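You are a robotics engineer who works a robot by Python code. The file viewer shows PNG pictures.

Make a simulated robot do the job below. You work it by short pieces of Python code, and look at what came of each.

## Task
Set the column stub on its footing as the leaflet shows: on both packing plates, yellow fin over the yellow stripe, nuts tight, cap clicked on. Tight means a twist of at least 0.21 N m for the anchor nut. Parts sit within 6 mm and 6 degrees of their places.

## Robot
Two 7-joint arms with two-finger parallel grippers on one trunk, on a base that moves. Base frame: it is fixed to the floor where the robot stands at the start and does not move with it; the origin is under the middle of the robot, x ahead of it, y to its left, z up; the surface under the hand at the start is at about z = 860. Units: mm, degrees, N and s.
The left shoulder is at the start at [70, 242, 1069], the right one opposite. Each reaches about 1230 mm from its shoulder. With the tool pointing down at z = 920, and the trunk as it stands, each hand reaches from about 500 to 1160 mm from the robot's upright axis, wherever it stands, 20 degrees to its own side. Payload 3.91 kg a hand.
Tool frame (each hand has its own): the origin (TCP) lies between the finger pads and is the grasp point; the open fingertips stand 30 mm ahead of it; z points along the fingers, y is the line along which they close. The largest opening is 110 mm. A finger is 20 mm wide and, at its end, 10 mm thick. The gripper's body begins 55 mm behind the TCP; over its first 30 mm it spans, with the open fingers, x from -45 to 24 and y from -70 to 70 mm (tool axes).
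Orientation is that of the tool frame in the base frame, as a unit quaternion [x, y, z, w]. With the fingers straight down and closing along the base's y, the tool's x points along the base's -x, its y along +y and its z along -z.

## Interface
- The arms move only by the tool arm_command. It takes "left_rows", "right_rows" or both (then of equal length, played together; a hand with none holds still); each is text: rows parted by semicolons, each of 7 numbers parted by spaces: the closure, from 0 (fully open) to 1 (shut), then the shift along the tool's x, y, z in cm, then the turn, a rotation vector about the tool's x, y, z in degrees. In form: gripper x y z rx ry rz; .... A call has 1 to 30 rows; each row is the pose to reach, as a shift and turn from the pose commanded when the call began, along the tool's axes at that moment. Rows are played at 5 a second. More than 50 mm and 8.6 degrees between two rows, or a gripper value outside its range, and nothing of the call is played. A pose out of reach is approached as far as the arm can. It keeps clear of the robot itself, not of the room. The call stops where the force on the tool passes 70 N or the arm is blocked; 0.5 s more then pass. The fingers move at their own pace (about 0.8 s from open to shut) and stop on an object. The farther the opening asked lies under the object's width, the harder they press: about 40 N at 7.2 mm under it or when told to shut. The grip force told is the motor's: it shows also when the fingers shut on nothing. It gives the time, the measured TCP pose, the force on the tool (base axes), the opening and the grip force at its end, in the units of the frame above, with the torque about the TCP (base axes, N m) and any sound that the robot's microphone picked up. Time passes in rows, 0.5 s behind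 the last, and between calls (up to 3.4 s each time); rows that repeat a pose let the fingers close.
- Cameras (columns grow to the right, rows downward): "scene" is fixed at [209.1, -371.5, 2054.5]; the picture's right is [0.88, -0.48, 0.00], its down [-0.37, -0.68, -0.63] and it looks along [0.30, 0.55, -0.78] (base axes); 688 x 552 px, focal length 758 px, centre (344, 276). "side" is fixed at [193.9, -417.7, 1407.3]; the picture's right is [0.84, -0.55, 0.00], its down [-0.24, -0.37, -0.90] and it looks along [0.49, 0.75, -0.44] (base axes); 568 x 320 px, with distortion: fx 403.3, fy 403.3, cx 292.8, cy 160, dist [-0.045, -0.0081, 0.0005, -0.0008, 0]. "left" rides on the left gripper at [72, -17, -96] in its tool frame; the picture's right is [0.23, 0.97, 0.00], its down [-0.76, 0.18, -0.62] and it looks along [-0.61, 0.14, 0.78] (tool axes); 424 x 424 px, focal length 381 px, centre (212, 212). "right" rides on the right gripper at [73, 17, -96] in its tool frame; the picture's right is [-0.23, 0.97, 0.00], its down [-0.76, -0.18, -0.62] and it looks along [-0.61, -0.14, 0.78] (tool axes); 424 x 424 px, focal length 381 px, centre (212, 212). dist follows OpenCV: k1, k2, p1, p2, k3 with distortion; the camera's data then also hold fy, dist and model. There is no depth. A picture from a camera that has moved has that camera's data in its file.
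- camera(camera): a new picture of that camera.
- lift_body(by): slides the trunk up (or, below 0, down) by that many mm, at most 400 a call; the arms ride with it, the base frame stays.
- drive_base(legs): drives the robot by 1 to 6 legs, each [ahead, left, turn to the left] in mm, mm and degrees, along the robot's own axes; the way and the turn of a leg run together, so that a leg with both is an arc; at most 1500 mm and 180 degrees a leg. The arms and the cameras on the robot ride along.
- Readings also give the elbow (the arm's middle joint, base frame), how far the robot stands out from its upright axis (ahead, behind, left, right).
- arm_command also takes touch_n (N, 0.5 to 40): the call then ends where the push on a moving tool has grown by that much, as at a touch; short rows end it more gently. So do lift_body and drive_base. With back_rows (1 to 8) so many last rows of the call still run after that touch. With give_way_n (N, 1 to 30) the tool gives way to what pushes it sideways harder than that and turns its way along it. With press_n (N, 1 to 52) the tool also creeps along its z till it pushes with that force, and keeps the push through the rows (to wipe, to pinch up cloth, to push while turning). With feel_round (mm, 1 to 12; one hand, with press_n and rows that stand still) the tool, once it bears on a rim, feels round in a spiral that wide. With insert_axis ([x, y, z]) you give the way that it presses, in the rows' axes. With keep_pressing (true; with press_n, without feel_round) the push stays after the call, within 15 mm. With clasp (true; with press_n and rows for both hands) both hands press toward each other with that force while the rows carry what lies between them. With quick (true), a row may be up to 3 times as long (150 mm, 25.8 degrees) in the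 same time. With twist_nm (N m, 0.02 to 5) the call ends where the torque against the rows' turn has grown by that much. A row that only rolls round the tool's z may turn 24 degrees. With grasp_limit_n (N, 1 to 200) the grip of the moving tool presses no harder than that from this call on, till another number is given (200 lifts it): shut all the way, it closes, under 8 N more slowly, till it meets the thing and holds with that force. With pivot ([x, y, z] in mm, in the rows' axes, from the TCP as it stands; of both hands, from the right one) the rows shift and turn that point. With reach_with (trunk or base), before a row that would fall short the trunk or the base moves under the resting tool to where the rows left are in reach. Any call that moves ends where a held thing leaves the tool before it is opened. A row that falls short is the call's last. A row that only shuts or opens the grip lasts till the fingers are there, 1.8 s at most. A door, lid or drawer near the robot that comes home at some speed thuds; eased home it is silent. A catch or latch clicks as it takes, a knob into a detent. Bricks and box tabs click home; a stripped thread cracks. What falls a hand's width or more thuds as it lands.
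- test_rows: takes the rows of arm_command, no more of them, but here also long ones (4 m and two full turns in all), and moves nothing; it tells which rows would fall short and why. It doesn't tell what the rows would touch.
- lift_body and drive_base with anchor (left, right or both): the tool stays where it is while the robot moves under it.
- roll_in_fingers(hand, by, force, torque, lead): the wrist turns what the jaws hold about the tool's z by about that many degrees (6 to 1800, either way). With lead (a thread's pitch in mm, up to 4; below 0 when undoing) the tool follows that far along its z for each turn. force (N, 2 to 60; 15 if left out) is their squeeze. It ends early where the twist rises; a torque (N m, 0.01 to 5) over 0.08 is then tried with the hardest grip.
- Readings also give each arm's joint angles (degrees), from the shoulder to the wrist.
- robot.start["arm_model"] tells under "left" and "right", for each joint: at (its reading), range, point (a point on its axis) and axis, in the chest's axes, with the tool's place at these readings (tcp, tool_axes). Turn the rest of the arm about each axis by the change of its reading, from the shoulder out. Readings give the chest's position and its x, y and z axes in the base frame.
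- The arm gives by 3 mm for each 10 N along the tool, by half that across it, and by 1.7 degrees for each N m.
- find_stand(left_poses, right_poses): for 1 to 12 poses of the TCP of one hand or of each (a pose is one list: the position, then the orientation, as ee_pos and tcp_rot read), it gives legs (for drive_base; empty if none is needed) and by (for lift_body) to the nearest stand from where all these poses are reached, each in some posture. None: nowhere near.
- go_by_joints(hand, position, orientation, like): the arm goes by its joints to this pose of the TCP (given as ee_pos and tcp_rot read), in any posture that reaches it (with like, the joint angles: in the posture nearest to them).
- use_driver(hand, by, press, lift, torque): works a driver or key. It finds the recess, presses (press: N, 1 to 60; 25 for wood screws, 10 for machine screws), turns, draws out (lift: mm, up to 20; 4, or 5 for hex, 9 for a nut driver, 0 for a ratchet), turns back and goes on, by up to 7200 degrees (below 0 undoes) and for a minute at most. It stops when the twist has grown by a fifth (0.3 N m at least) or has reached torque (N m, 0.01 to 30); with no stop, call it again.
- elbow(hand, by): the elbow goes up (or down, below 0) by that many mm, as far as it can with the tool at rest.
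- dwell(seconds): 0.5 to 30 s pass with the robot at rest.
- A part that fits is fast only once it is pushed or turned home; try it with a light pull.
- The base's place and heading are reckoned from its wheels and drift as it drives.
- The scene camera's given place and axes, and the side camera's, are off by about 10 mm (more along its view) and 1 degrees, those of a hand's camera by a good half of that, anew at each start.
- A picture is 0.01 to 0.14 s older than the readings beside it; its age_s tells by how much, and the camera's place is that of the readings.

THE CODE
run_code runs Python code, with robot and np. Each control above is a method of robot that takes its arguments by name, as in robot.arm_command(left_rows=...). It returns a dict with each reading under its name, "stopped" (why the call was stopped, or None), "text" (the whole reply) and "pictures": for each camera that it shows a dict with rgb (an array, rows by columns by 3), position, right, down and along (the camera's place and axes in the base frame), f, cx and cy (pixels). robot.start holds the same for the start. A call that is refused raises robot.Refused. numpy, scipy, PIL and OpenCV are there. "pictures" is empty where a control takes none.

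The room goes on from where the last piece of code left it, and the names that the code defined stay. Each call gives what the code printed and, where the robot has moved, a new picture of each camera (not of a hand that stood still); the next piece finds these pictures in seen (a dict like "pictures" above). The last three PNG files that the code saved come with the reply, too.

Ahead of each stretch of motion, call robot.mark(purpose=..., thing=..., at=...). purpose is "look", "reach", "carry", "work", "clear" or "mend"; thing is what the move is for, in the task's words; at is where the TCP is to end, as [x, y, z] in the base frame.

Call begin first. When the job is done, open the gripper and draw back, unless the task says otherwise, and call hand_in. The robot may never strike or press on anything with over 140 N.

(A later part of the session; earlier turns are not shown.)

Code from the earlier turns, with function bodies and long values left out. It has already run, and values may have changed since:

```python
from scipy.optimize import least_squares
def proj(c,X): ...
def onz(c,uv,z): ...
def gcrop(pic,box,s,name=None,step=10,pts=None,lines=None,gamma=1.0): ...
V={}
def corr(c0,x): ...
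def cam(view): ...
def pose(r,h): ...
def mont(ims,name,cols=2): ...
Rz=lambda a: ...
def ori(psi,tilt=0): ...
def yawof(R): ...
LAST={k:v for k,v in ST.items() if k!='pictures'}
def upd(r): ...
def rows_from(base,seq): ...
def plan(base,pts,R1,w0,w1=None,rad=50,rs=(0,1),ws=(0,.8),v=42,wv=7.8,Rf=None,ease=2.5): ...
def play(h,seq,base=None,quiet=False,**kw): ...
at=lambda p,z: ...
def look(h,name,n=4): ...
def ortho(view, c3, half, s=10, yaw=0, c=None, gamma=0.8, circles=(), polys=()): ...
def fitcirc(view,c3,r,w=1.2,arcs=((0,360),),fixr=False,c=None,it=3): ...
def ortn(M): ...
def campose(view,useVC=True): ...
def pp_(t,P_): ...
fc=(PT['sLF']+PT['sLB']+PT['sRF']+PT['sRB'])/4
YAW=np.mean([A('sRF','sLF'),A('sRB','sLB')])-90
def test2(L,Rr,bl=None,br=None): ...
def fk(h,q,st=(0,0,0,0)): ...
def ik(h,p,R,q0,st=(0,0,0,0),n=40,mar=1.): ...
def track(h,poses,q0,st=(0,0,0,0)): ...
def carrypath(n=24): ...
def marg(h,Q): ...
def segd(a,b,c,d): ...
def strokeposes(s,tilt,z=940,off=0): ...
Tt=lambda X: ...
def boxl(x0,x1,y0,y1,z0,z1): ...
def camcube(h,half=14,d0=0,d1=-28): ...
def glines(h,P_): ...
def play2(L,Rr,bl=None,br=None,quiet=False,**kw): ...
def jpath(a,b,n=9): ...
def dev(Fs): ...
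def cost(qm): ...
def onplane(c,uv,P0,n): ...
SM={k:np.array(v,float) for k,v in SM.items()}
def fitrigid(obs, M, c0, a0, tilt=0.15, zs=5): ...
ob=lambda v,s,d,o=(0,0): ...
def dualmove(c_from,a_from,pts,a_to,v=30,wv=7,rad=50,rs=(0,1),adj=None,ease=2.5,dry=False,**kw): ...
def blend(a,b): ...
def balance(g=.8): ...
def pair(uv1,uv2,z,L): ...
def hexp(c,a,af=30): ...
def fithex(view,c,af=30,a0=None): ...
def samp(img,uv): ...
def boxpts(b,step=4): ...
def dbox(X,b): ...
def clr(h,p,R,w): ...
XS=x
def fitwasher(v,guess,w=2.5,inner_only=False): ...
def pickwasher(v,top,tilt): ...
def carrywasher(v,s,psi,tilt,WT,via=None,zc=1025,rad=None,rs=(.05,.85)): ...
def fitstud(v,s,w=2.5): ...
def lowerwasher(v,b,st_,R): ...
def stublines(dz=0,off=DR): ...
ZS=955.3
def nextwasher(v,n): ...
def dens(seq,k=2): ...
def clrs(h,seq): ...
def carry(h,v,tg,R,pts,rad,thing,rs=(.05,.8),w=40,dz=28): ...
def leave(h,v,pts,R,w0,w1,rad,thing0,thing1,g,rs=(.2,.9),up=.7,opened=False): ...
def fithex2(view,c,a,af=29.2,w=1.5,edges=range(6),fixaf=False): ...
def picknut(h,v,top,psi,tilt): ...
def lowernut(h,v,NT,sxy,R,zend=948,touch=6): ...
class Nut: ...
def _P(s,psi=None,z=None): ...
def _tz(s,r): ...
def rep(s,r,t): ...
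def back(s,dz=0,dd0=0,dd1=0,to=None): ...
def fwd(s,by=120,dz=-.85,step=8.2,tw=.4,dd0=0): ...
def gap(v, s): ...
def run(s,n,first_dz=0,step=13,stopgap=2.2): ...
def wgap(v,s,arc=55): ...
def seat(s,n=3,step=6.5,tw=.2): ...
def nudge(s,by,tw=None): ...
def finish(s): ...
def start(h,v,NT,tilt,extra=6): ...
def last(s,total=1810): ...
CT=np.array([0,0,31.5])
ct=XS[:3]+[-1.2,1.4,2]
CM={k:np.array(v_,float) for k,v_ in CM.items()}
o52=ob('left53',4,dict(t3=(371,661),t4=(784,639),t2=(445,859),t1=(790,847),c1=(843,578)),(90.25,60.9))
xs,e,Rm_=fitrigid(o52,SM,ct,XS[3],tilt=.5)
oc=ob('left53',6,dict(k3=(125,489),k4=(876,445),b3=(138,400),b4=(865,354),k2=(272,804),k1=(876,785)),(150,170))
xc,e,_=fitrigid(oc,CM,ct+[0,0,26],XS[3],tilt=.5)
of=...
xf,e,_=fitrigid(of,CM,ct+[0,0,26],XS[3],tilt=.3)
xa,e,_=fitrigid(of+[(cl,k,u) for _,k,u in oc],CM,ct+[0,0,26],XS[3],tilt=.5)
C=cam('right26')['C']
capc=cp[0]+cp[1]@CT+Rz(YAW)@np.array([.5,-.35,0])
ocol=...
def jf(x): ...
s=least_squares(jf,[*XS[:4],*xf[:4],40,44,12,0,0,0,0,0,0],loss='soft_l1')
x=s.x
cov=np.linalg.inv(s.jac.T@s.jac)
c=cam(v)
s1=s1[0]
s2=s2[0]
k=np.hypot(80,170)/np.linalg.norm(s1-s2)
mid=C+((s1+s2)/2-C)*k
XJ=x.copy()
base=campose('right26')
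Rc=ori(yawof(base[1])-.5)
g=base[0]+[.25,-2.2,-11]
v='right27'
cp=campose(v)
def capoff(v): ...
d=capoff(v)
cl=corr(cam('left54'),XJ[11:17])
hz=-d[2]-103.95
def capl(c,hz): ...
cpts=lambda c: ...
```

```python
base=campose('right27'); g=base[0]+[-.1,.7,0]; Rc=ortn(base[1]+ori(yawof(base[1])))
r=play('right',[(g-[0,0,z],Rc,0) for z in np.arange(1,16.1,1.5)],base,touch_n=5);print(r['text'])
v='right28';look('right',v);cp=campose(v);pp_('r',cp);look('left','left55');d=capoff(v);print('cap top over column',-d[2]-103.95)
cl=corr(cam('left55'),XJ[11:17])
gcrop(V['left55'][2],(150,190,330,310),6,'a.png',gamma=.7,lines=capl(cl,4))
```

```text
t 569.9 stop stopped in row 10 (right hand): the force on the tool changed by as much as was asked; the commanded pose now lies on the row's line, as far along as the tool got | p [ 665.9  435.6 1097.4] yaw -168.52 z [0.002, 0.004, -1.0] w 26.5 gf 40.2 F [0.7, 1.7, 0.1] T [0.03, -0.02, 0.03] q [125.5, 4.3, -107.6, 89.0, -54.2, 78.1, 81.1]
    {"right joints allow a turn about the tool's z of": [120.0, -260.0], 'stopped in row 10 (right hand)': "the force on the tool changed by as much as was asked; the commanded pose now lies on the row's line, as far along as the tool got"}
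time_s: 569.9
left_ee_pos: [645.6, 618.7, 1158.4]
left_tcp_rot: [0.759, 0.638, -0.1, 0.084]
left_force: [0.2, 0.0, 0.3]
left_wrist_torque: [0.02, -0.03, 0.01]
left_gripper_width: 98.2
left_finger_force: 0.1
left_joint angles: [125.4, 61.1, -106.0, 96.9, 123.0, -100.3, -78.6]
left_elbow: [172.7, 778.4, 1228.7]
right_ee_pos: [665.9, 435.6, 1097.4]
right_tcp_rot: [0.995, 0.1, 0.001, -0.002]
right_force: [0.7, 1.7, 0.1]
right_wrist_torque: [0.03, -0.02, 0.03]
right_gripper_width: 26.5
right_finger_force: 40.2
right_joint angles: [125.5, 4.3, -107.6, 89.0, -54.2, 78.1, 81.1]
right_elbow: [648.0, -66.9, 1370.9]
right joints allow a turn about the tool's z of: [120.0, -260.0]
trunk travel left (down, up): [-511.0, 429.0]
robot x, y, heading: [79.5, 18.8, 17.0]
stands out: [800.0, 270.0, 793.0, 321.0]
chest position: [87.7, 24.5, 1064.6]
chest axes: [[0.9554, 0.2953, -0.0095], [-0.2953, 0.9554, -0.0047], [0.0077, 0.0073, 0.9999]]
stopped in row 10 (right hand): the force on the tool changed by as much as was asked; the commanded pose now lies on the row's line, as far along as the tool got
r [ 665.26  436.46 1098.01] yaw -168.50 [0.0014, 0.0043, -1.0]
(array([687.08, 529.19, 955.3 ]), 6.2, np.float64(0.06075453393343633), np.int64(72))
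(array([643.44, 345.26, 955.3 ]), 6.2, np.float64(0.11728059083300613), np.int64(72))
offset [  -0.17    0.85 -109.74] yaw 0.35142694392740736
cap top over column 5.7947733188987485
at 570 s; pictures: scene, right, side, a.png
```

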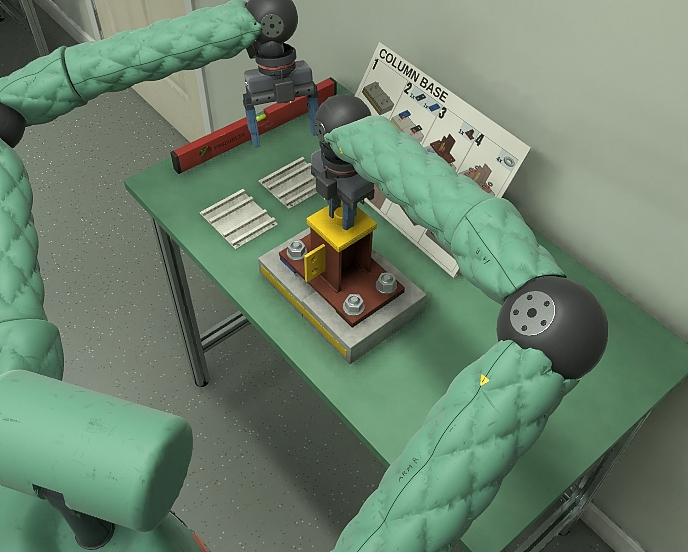

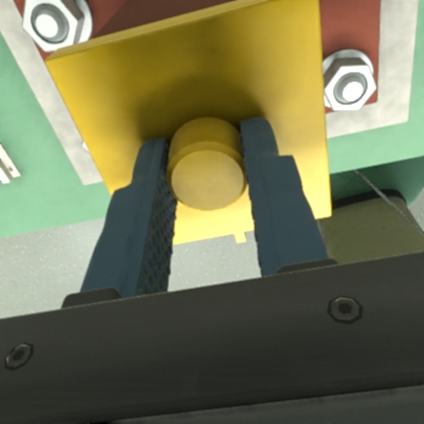

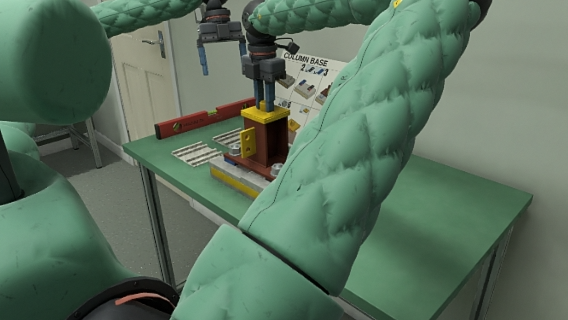

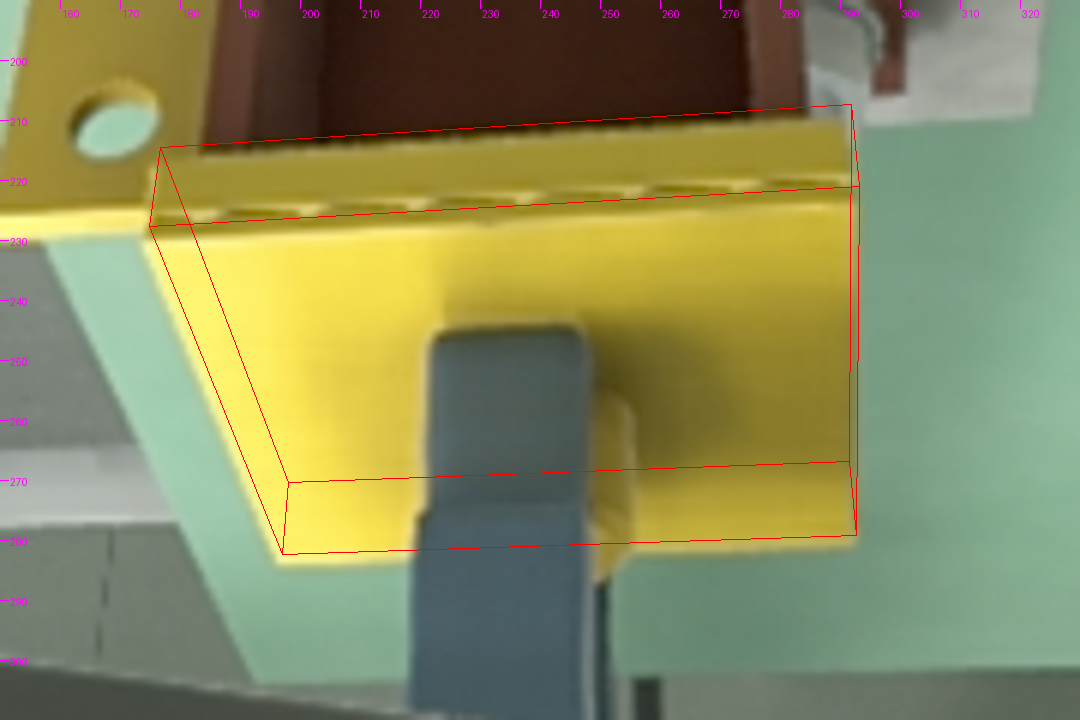

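```python
print(LAST['text'] if 'text' in LAST else LAST)
print(pose(LAST,'right'))
print(Rc)
```

```text
time_s: 569.9
left_ee_pos: [645.6, 618.7, 1158.4]
left_tcp_rot: [0.759, 0.638, -0.1, 0.084]
left_force: [0.2, 0.0, 0.3]
left_wrist_torque: [0.02, -0.03, 0.01]
left_gripper_width: 98.2
left_finger_force: 0.1
left_joint angles: [125.4, 61.1, -106.0, 96.9, 123.0, -100.3, -78.6]
left_elbow: [172.7, 778.4, 1228.7]
right_ee_pos: [665.9, 435.6, 1097.4]
right_tcp_rot: [0.995, 0.1, 0.001, -0.002]
right_force: [0.7, 1.7, 0.1]
right_wrist_torque: [0.03, -0.02, 0.03]
right_gripper_width: 26.5
right_finger_force: 40.2
right_joint angles: [125.5, 4.3, -107.6, 89.0, -54.2, 78.1, 81.1]
right_elbow: [648.0, -66.9, 1370.9]
right joints allow a turn about the tool's z of: [120.0, -260.0]
trunk travel left (down, up): [-511.0, 429.0]
robot x, y, heading: [79.5, 18.8, 17.0]
stands out: [800.0, 270.0, 793.0, 321.0]
chest position: [87.7, 24.5, 1064.6]
chest axes: [[0.9554, 0.2953, -0.0095], [-0.2953, 0.9554, -0.0047], [0.0077, 0.0073, 0.9999]]
stopped in row 10 (right hand): the force on the tool changed by as much as was asked; the commanded pose now lies on the row's line, as far along as the tool got
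(array([ 665.9,  435.6, 1097.4]), array([[ 0.98,  0.2 ,  0.  ],
       [ 0.2 , -0.98,  0.  ],
       [ 0.  , -0.  , -1.  ]]))
[[ 0.98  0.2   0.  ]
 [ 0.2  -0.98  0.  ]
 [ 0.   -0.   -1.  ]]
at 570 s; pictures: none, as the robot has not moved
```

```python
robot.mark(purpose='work',thing='cap',at=[665.5,436,1095])
r=upd(robot.arm_command(right_rows=';'.join(['1 0 0 0 0 0 0']*8),press_n=30))
print(r['text'])
```

```text
time_s: 571.7
left_ee_pos: [645.0, 618.3, 1158.7]
left_tcp_rot: [0.759, 0.638, -0.1, 0.084]
left_force: [-0.4, 0.6, -0.8]
left_mean force: [0.16, -0.05, -0.18]
left_wrist_torque: [0.0, -0.01, 0.04]
left_gripper_width: 98.2
left_finger_force: 0.0
left_joint angles: [125.2, 61.0, -106.0, 96.6, 123.0, -100.2, -78.8]
left_elbow: [172.9, 778.0, 1226.3]
right_ee_pos: [665.3, 437.0, 1096.7]
right_tcp_rot: [0.995, 0.1, 0.002, -0.002]
right_force: [0.0, -0.7, 28.2]
right_mean force: [0.93, 1.73, 23.85]
right_wrist_torque: [-0.03, -0.05, 0.04]
right_gripper_width: 26.5
right_finger_force: 40.1
right_joint angles: [125.2, 4.1, -107.7, 88.5, -54.3, 78.2, 80.9]
right_elbow: [650.4, -64.9, 1371.0]
right joints allow a turn about the tool's z of: [120.0, -260.0]
trunk travel left (down, up): [-511.0, 429.0]
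robot x, y, heading: [79.5, 18.8, 17.0]
stands out: [799.0, 270.0, 792.0, 321.0]
chest position: [84.5, 24.0, 1065.0]
chest axes: [[0.9554, 0.2953, -0.007], [-0.2953, 0.9554, -0.0038], [0.0056, 0.0057, 1.0]]
heard: snap
at 572 s; pictures: scene, side
```

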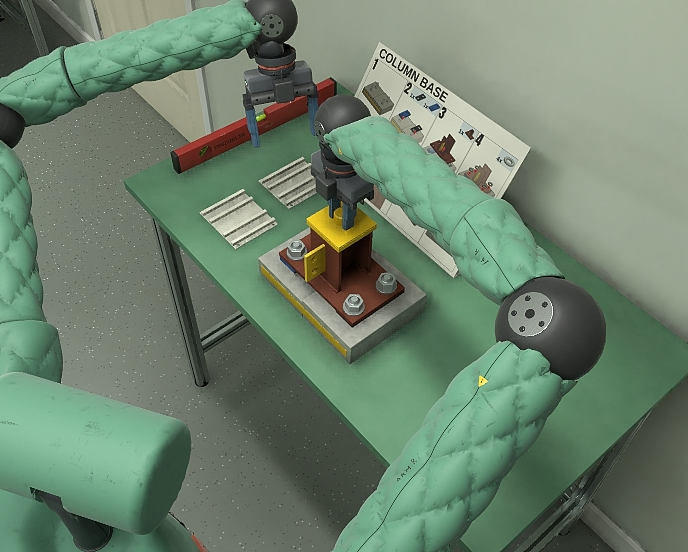

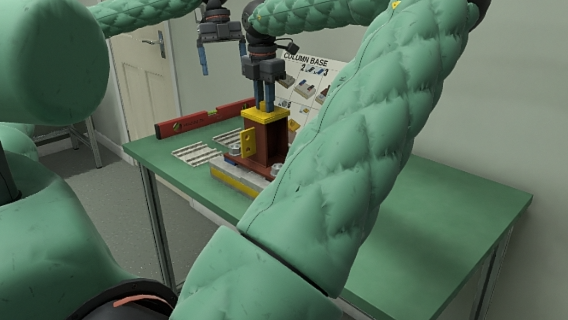

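```python
r=upd(robot.camera(camera='right')) ; print(r['text'][:1500])
look('right','right29'); look('left','left56')
d=capoff('right29'); print('cap top over column',-d[2]-103.95)
from PIL import Image
Image.fromarray(np.hstack([np.asarray(V['right29']['rgb'] if 'rgb' in V['right29'] else V['right29'][1]['rgb']).astype(np.uint8),np.asarray(V['left56']['rgb'] if 'rgb' in V['left56'] else V['left56'][1]['rgb']).astype(np.uint8)])).resize((1696,848),Image.LANCZOS).save('capp.png')
```

```text
taken
(array([687.21, 528.75, 955.3 ]), 6.2, np.float64(0.058181880994248036), np.int64(72))
(array([644.1 , 345.66, 955.3 ]), 6.2, np.float64(0.06319576410681549), np.int64(72))
offset [  -0.09    0.58 -108.58] yaw 0.4103953296509246
cap top over column 4.6264850089340115
Traceback (most recent call last):
  File "code94", line 5, in <module>
    Image.fromarray(np.hstack([np.asarray(V['right29']['rgb'] if 'rgb' in V['right29'] else V['right29'][1]['rgb']).astype(np.uint8),np.asarray(V['left56']['rgb'] if 'rgb' in V['left56'] else V['left56'][1]['rgb']).astype(np.uint8)])).resize((1696,848),Image.LANCZOS).save('capp.png')
                                                                                            ~~~~~~~~~~~~~~~^^^^^^^
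KeyError: 'rgb'
at 572 s; pictures: none, as the robot has not moved
```

```python
Image.fromarray(np.hstack([V['right29'][2]['rgb'],V['left56'][2]['rgb']])).resize((1696,848),Image.LANCZOS).save('capp.png')
Image.fromarray(np.hstack([V['right28'][2]['rgb'],V['left55'][2]['rgb']])).resize((1696,848),Image.LANCZOS).save('capp0.png')
print(V['right29'][2]['position'],V['right28'][2]['position'])
```

```text
[ 739.3  434.4 1192. ] [ 739.8  434.2 1194.1]
at 572 s; pictures: capp.png, capp0.png
```

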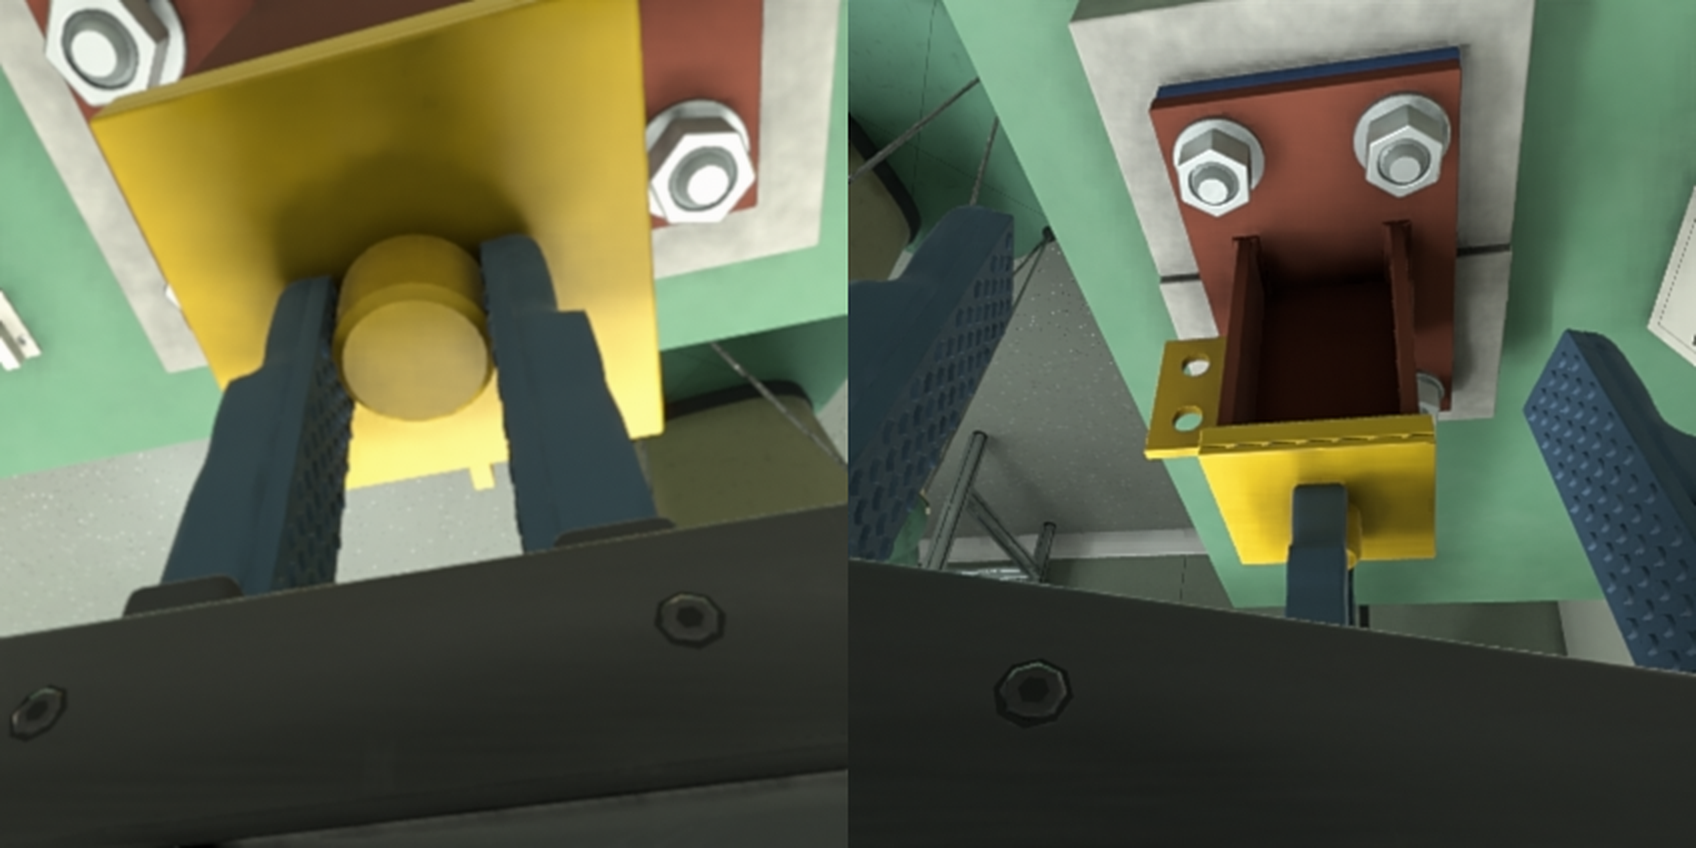

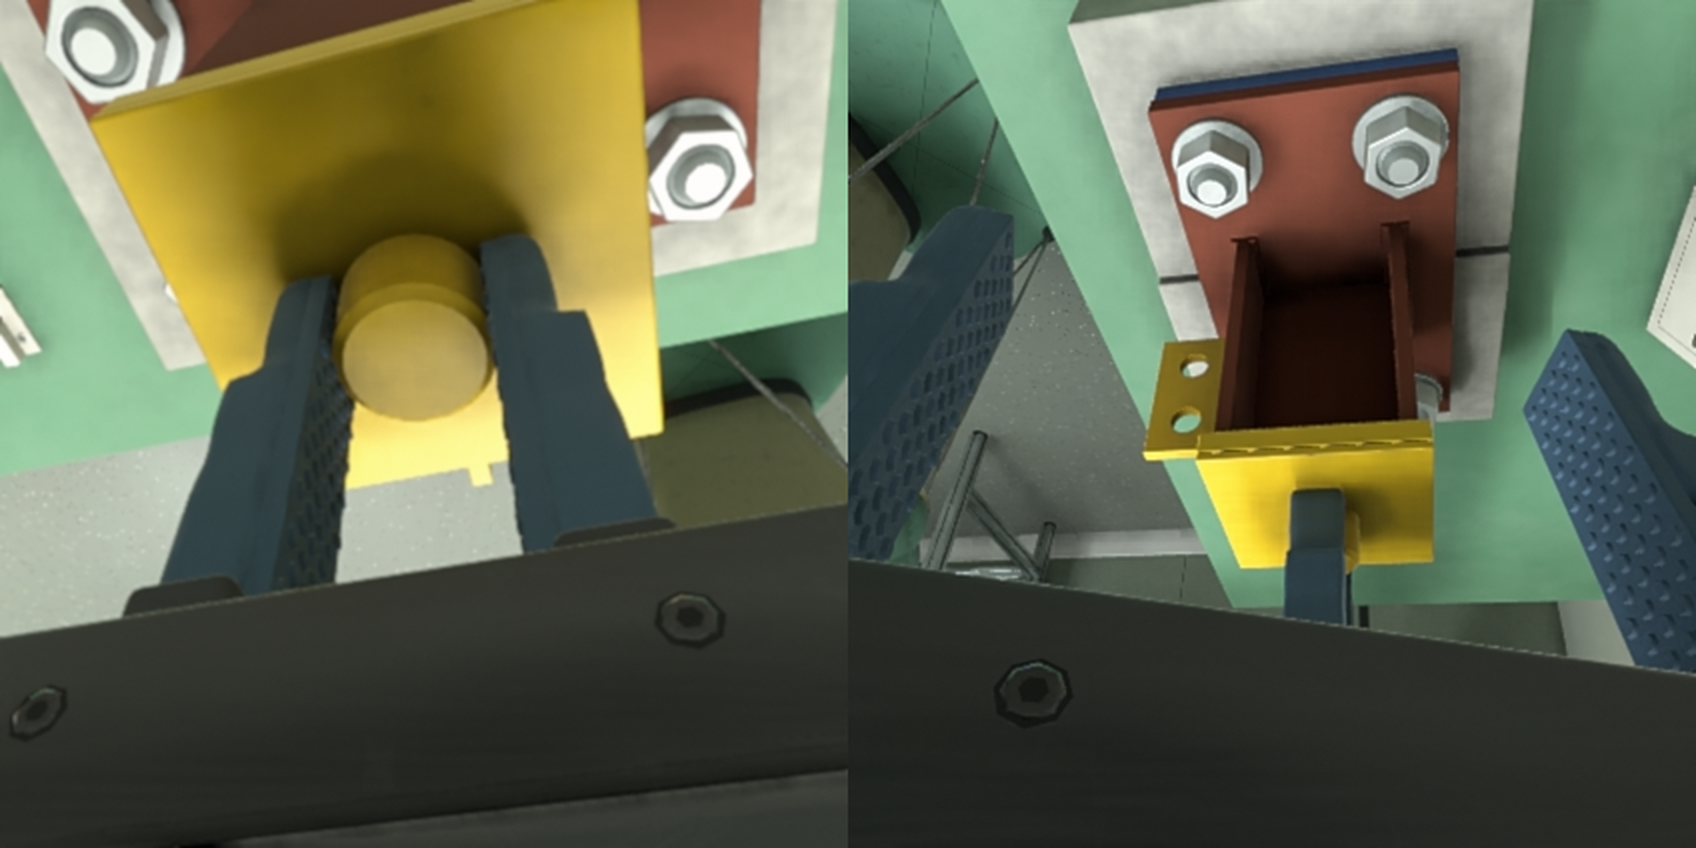

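```python
r=upd(robot.dwell(seconds=0.5)); print({k:v for k,v in r.items() if k.startswith('right') or k in('heard','stopped')})
```

```text
{'stopped': None, 'right_ee_pos': [665.3, 437.0, 1096.7], 'right_tcp_rot': [0.995, 0.1, 0.002, -0.002], 'right_force': [-0.2, 0.6, 27.9], 'right_mean force': [-0.43, 0.06, 28.75], 'right_wrist_torque': [-0.01, -0.06, 0.01], 'right_gripper_width': 26.5, 'right_finger_force': 40.1, 'right_joint angles': [125.2, 4.1, -107.7, 88.5, -54.3, 78.2, 80.9], 'right_elbow': [650.4, -64.9, 1371.0]}
at 572 s; pictures: scene, side
```

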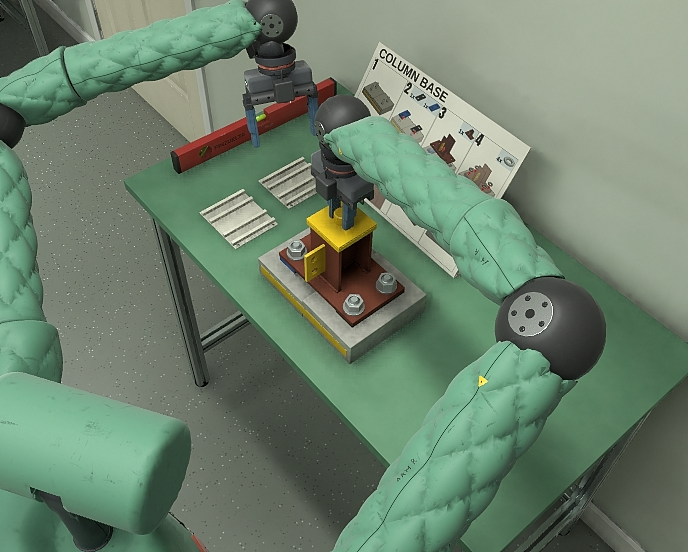

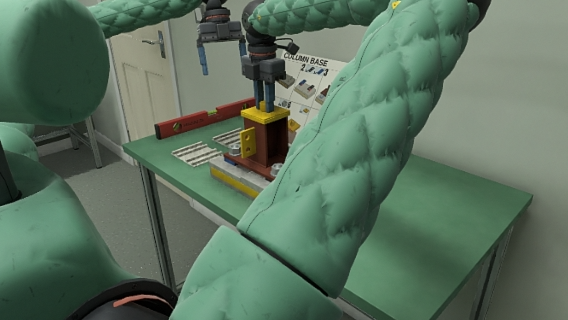

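```python
robot.mark(purpose='work',thing='cap',at=[665.5,436.5,1097])
def upby(mm,n=3,hold=0):
    rows=['1 0 0 %.3f 0 0 0'%(-mm/10*(i+1)/n) for i in range(n)]; rows+=rows[-1:]*hold
    r=upd(robot.arm_command(right_rows=';'.join(rows)))
    print(mm,{k:v for k,v in r.items() if k in('right_ee_pos','right_force','right_mean force','right_gripper_width','heard','stopped')}); return r
r=upby(3,2)
F=r['right_force'][2]
if F>5:
    r=upby(min(8,(F+4.5)*0.3),3,2)
look('right','right30'); d=capoff('right30'); print('cap top over column',-d[2]-103.95)
```

```text
3 {'stopped': None, 'right_ee_pos': [665.4, 437.0, 1096.7], 'right_force': [-3.5, 0.2, 23.4], 'right_gripper_width': 26.5}
8 {'stopped': None, 'right_ee_pos': [665.4, 437.0, 1096.7], 'right_force': [-0.7, 0.3, 5.3], 'right_mean force': [-1.19, -0.22, 5.67], 'right_gripper_width': 26.5}
(array([687.17, 528.77, 955.3 ]), 6.2, np.float64(0.06198169772053186), np.int64(72))
(array([644.  , 345.65, 955.3 ]), 6.2, np.float64(0.0729951045259769), np.int64(72))
offset [  -0.09    0.56 -108.55] yaw 0.3914070320245173
cap top over column 4.601195020072552
at 574 s; pictures: scene, side
```

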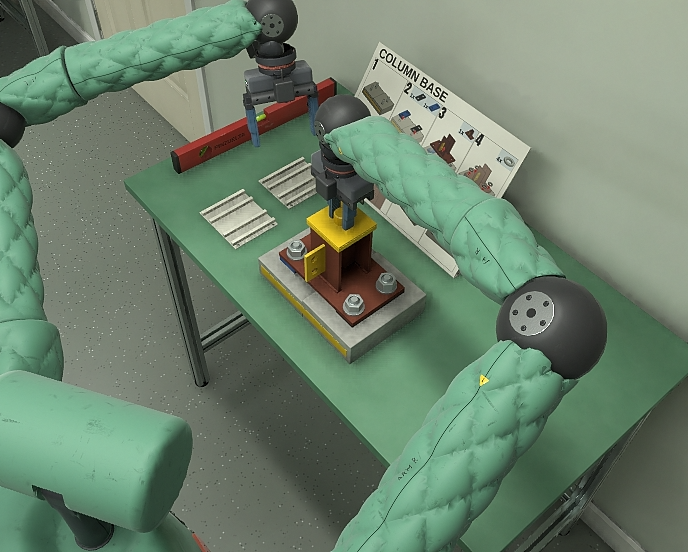

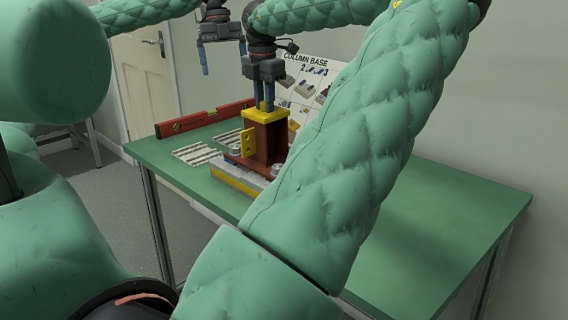

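```python
r=upby(4.8,3,2)
look('right','right31'); d=capoff('right31'); print('cap top over column',-d[2]-103.95)
```

```text
4.8 {'stopped': None, 'right_ee_pos': [665.4, 437.0, 1096.7], 'right_force': [-1.9, 1.9, -5.8], 'right_mean force': [-2.38, 2.0, -6.31], 'right_gripper_width': 26.5}
(array([687.23, 528.77, 955.3 ]), 6.2, np.float64(0.06305955814666042), np.int64(72))
(array([644.06, 345.63, 955.3 ]), 6.2, np.float64(0.0650542966572174), np.int64(72))
offset [  -0.07    0.58 -108.56] yaw 0.38898644202248533
cap top over column 4.605926741017399
at 575 s; pictures: scene, side
```

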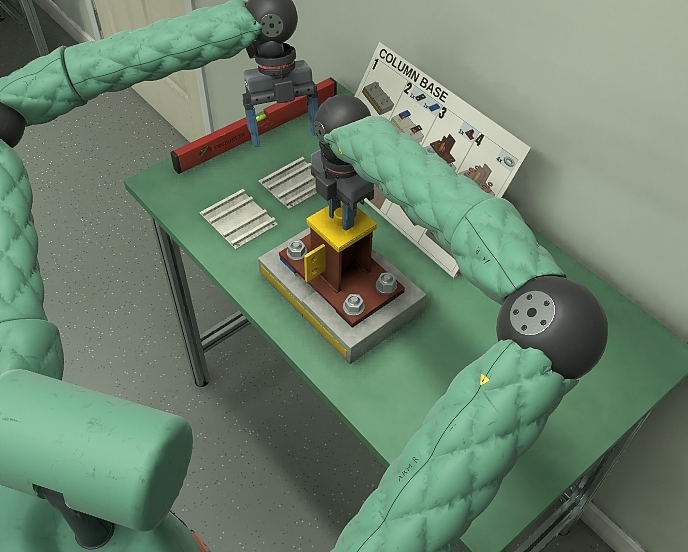

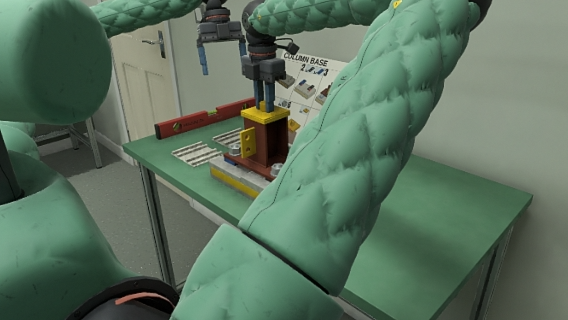

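```python
for n in ['right%d'%i for i in range(22,32)]:
    if n in V and 'L' in V[n][2]:
        L=V[n][2]['L']; print(n,L['time_s'],L['right_ee_pos'],L['right_force'],L.get('right_mean force'),L['right_gripper_width'])
p0,R0=pose(LAST,'right')
b=(p0+[0,0,2.5],R0)
seqo=[(b[0],R0,60),(b[0],R0,60)]
seq=plan(b,[at(p0,1190),np.array([670,230,1200.])],R0,60,90,rad=50)
print(len(seq)); 
print(robot.test_rows(right_rows=rows_from(b,seqo+seq))['text'])
```

```text
right22 354.9 [651.7, 344.2, 981.9] [-1.8, -1.1, -0.1] [0.24, 0.34, -0.47] 29.2
right23 445.8 [639.9, 343.5, 969.9] [4.0, 0.3, -0.8] [0.49, 0.51, 0.19] 29.4
right24 559.4 [699.1, -28.8, 957.2] [0.2, 0.0, 0.7] [0.31, 0.05, -0.26] 50.3
right25 561.4 [706.2, -29.0, 904.6] [1.0, -1.0, 0.8] [0.14, 0.21, 0.15] 26.5
right26 566.2 [665.9, 438.9, 1118.8] [0.0, 0.6, -0.5] [0.14, 0.21, 0.15] 26.5
right27 567.3 [664.9, 435.6, 1106.8] [0.9, -0.3, -1.1] [0.14, 0.21, 0.15] 26.5
right28 569.9 [665.9, 435.6, 1097.4] [0.7, 1.7, 0.1] [0.14, 0.21, 0.15] 26.5
right29 571.7 [665.3, 437.0, 1096.7] [0.0, -0.7, 28.2] [0.93, 1.73, 23.85] 26.5
right30 573.8 [665.4, 437.0, 1096.7] [-0.7, 0.3, 5.3] [-1.19, -0.22, 5.67] 26.5
right31 574.9 [665.4, 437.0, 1096.7] [-1.9, 1.9, -5.8] [-2.38, 2.0, -6.31] 26.5
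10
every row is in reach
at 575 s; pictures: scene, side
```

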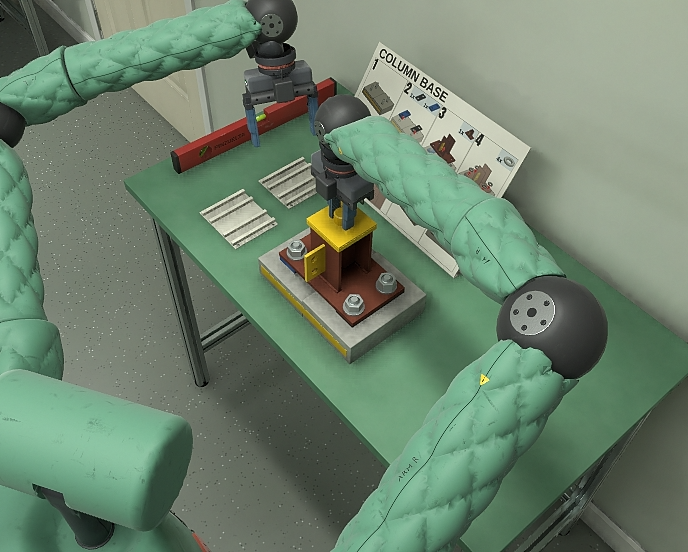

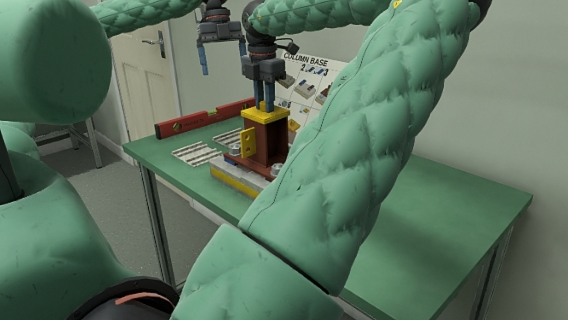

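```python
end=np.array([650,220,1200.])
seq=plan(b,[at(p0,1195),end],R0,60,98,rad=45)
c=clrs('right',seq[3:])
print([np.round(s[0]) for s in seq])
if c>10:
    robot.mark(purpose='clear',thing='cap',at=end.tolist())
    r=play('right',[(b[0],R0,60)]+seq,b)
```

```text
clear: stub 105 (row 0.0) leaflet 313 forearm 269 other arm 213, rows 7, ik 0.1 30@j2
[array([ 665.,  437., 1107.]), array([ 665.,  437., 1130.]), array([ 665.,  434., 1169.]), array([ 663.,  407., 1194.]), array([ 661.,  368., 1197.]), array([ 658.,  329., 1197.]), array([ 655.,  290., 1198.]), array([ 652.,  251., 1199.]), array([ 651.,  228., 1200.]), array([ 650.,  220., 1200.])]
t 579.1 stop None | p [ 650.4  220.2 1201.3] yaw -168.52 z [0.006, 0.005, -1.0] w 96.7 gf 0.1 F [0.4, 0.6, -0.5] T [-0.02, 0.01, -0.03] q [134.9, 26.5, -105.0, 107.8, -50.8, 85.1, 80.0]
    {"right joints allow a turn about the tool's z of": [130.0, -260.0]}
at 579 s; pictures: scene, right, side
```

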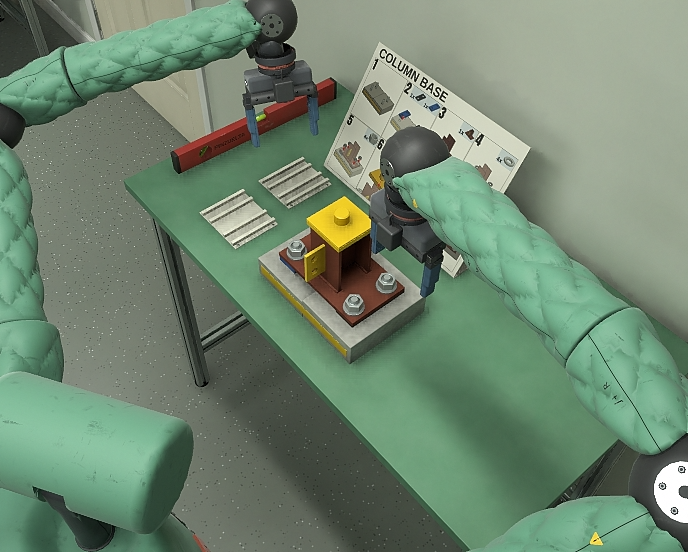

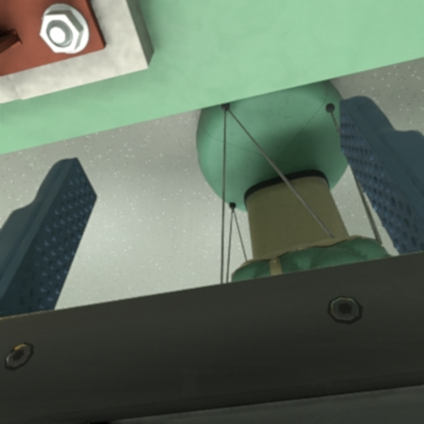

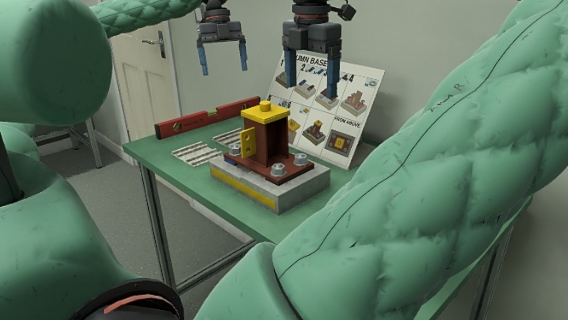

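```python
a=look('scene','scene15',6); s=look('side','side15',6); l=look('left','left57')
A=Image.fromarray(a['rgb']).crop((245,180,445,380)).resize((800,800),Image.LANCZOS)
S=Image.fromarray(s['rgb']).crop((195,30,395,230)).resize((800,800),Image.LANCZOS)
M=Image.new('RGB',(1600,800)); M.paste(A,(0,0)); M.paste(S,(800,0)); M.save('fin1.png')
Image.fromarray(l['rgb']).resize((848,848),Image.LANCZOS).save('fin2.png')
Image.fromarray(np.hstack([robot.start['pictures']['scene']['rgb'],a['rgb']])).save('fin3.png')
```

```text
at 579 s; pictures: fin1.png, fin2.png, fin3.png
```

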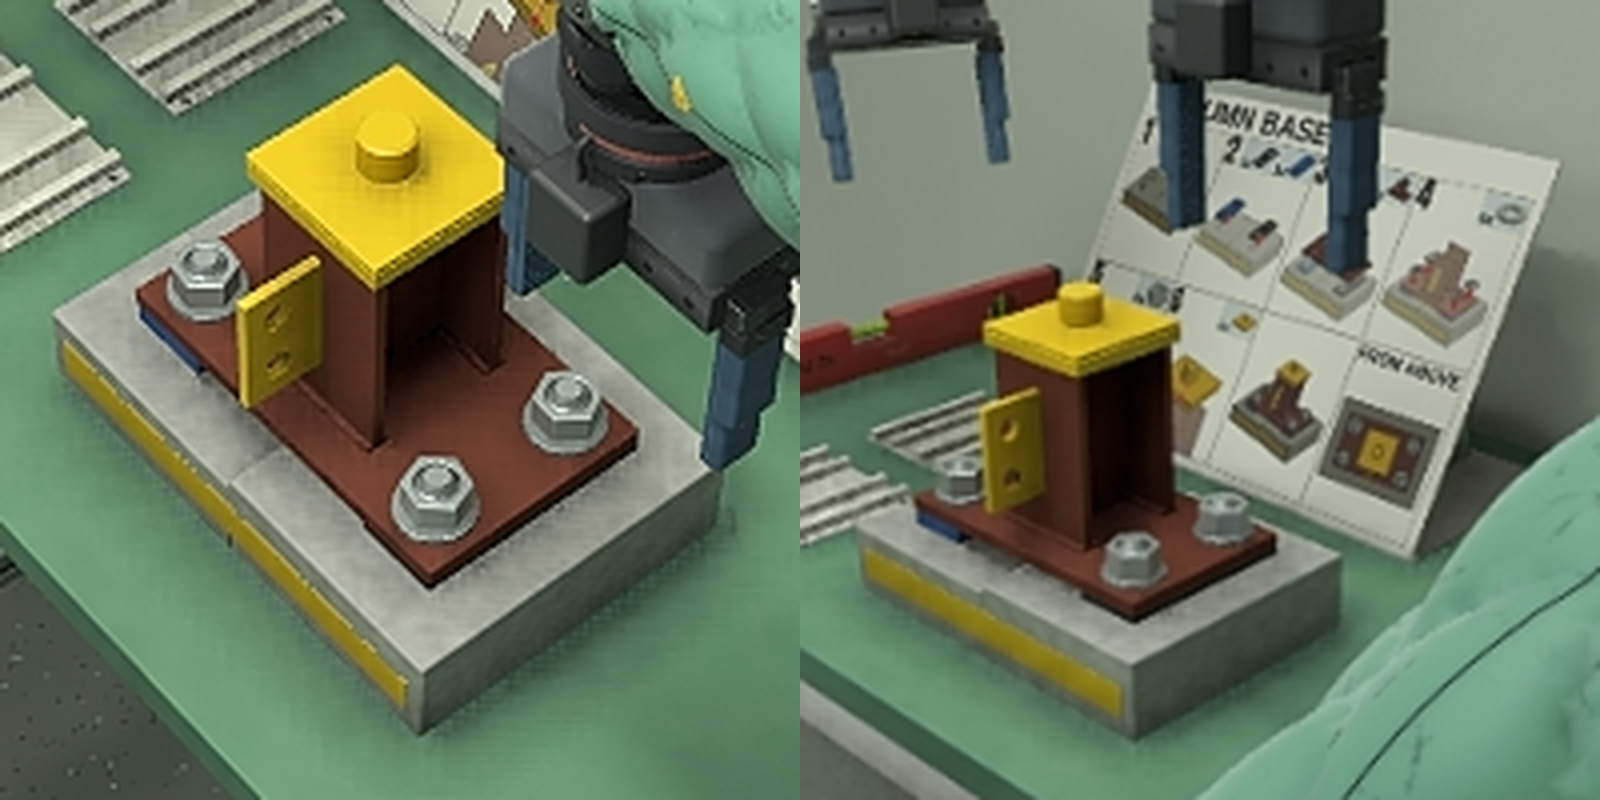

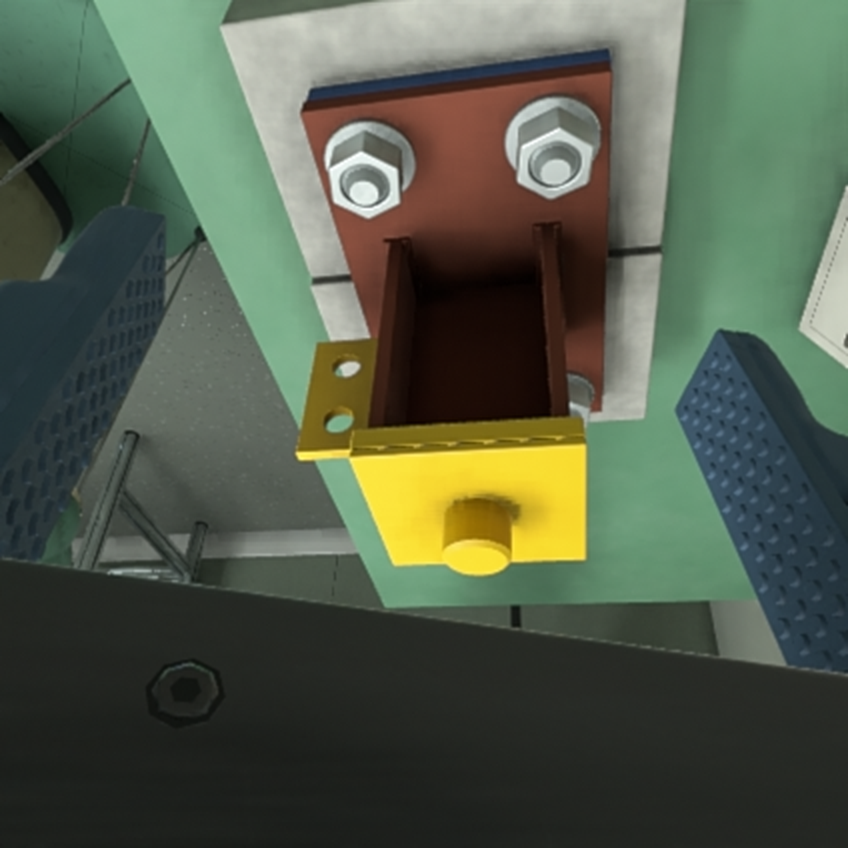

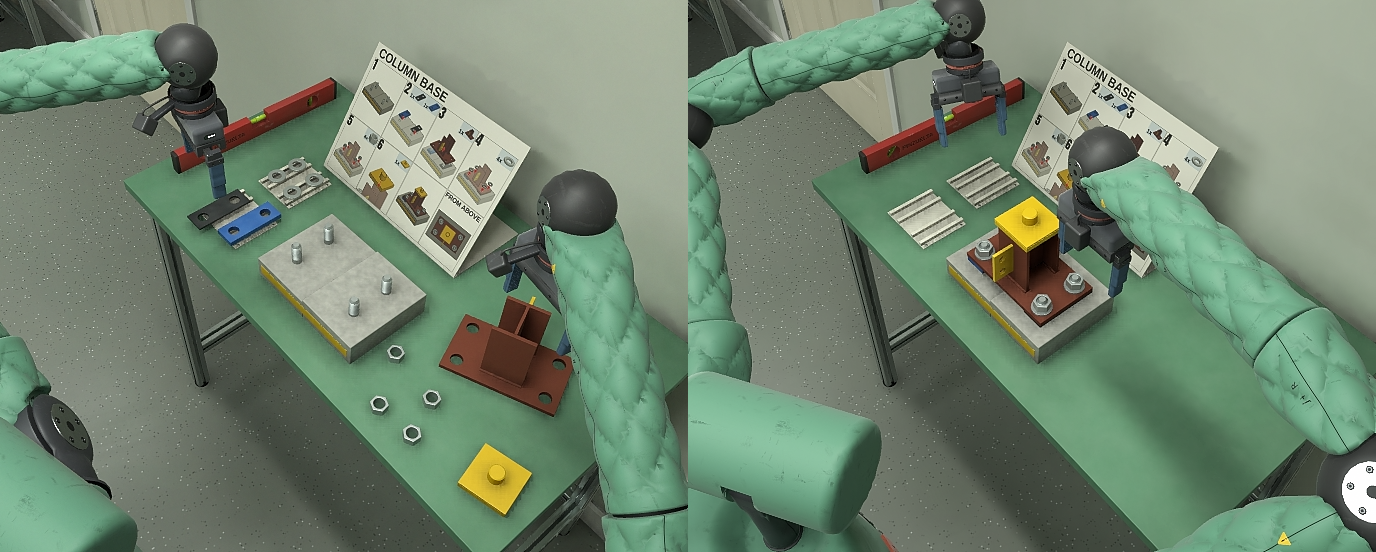

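Request:
hand_in()

```text
Handed in.
```

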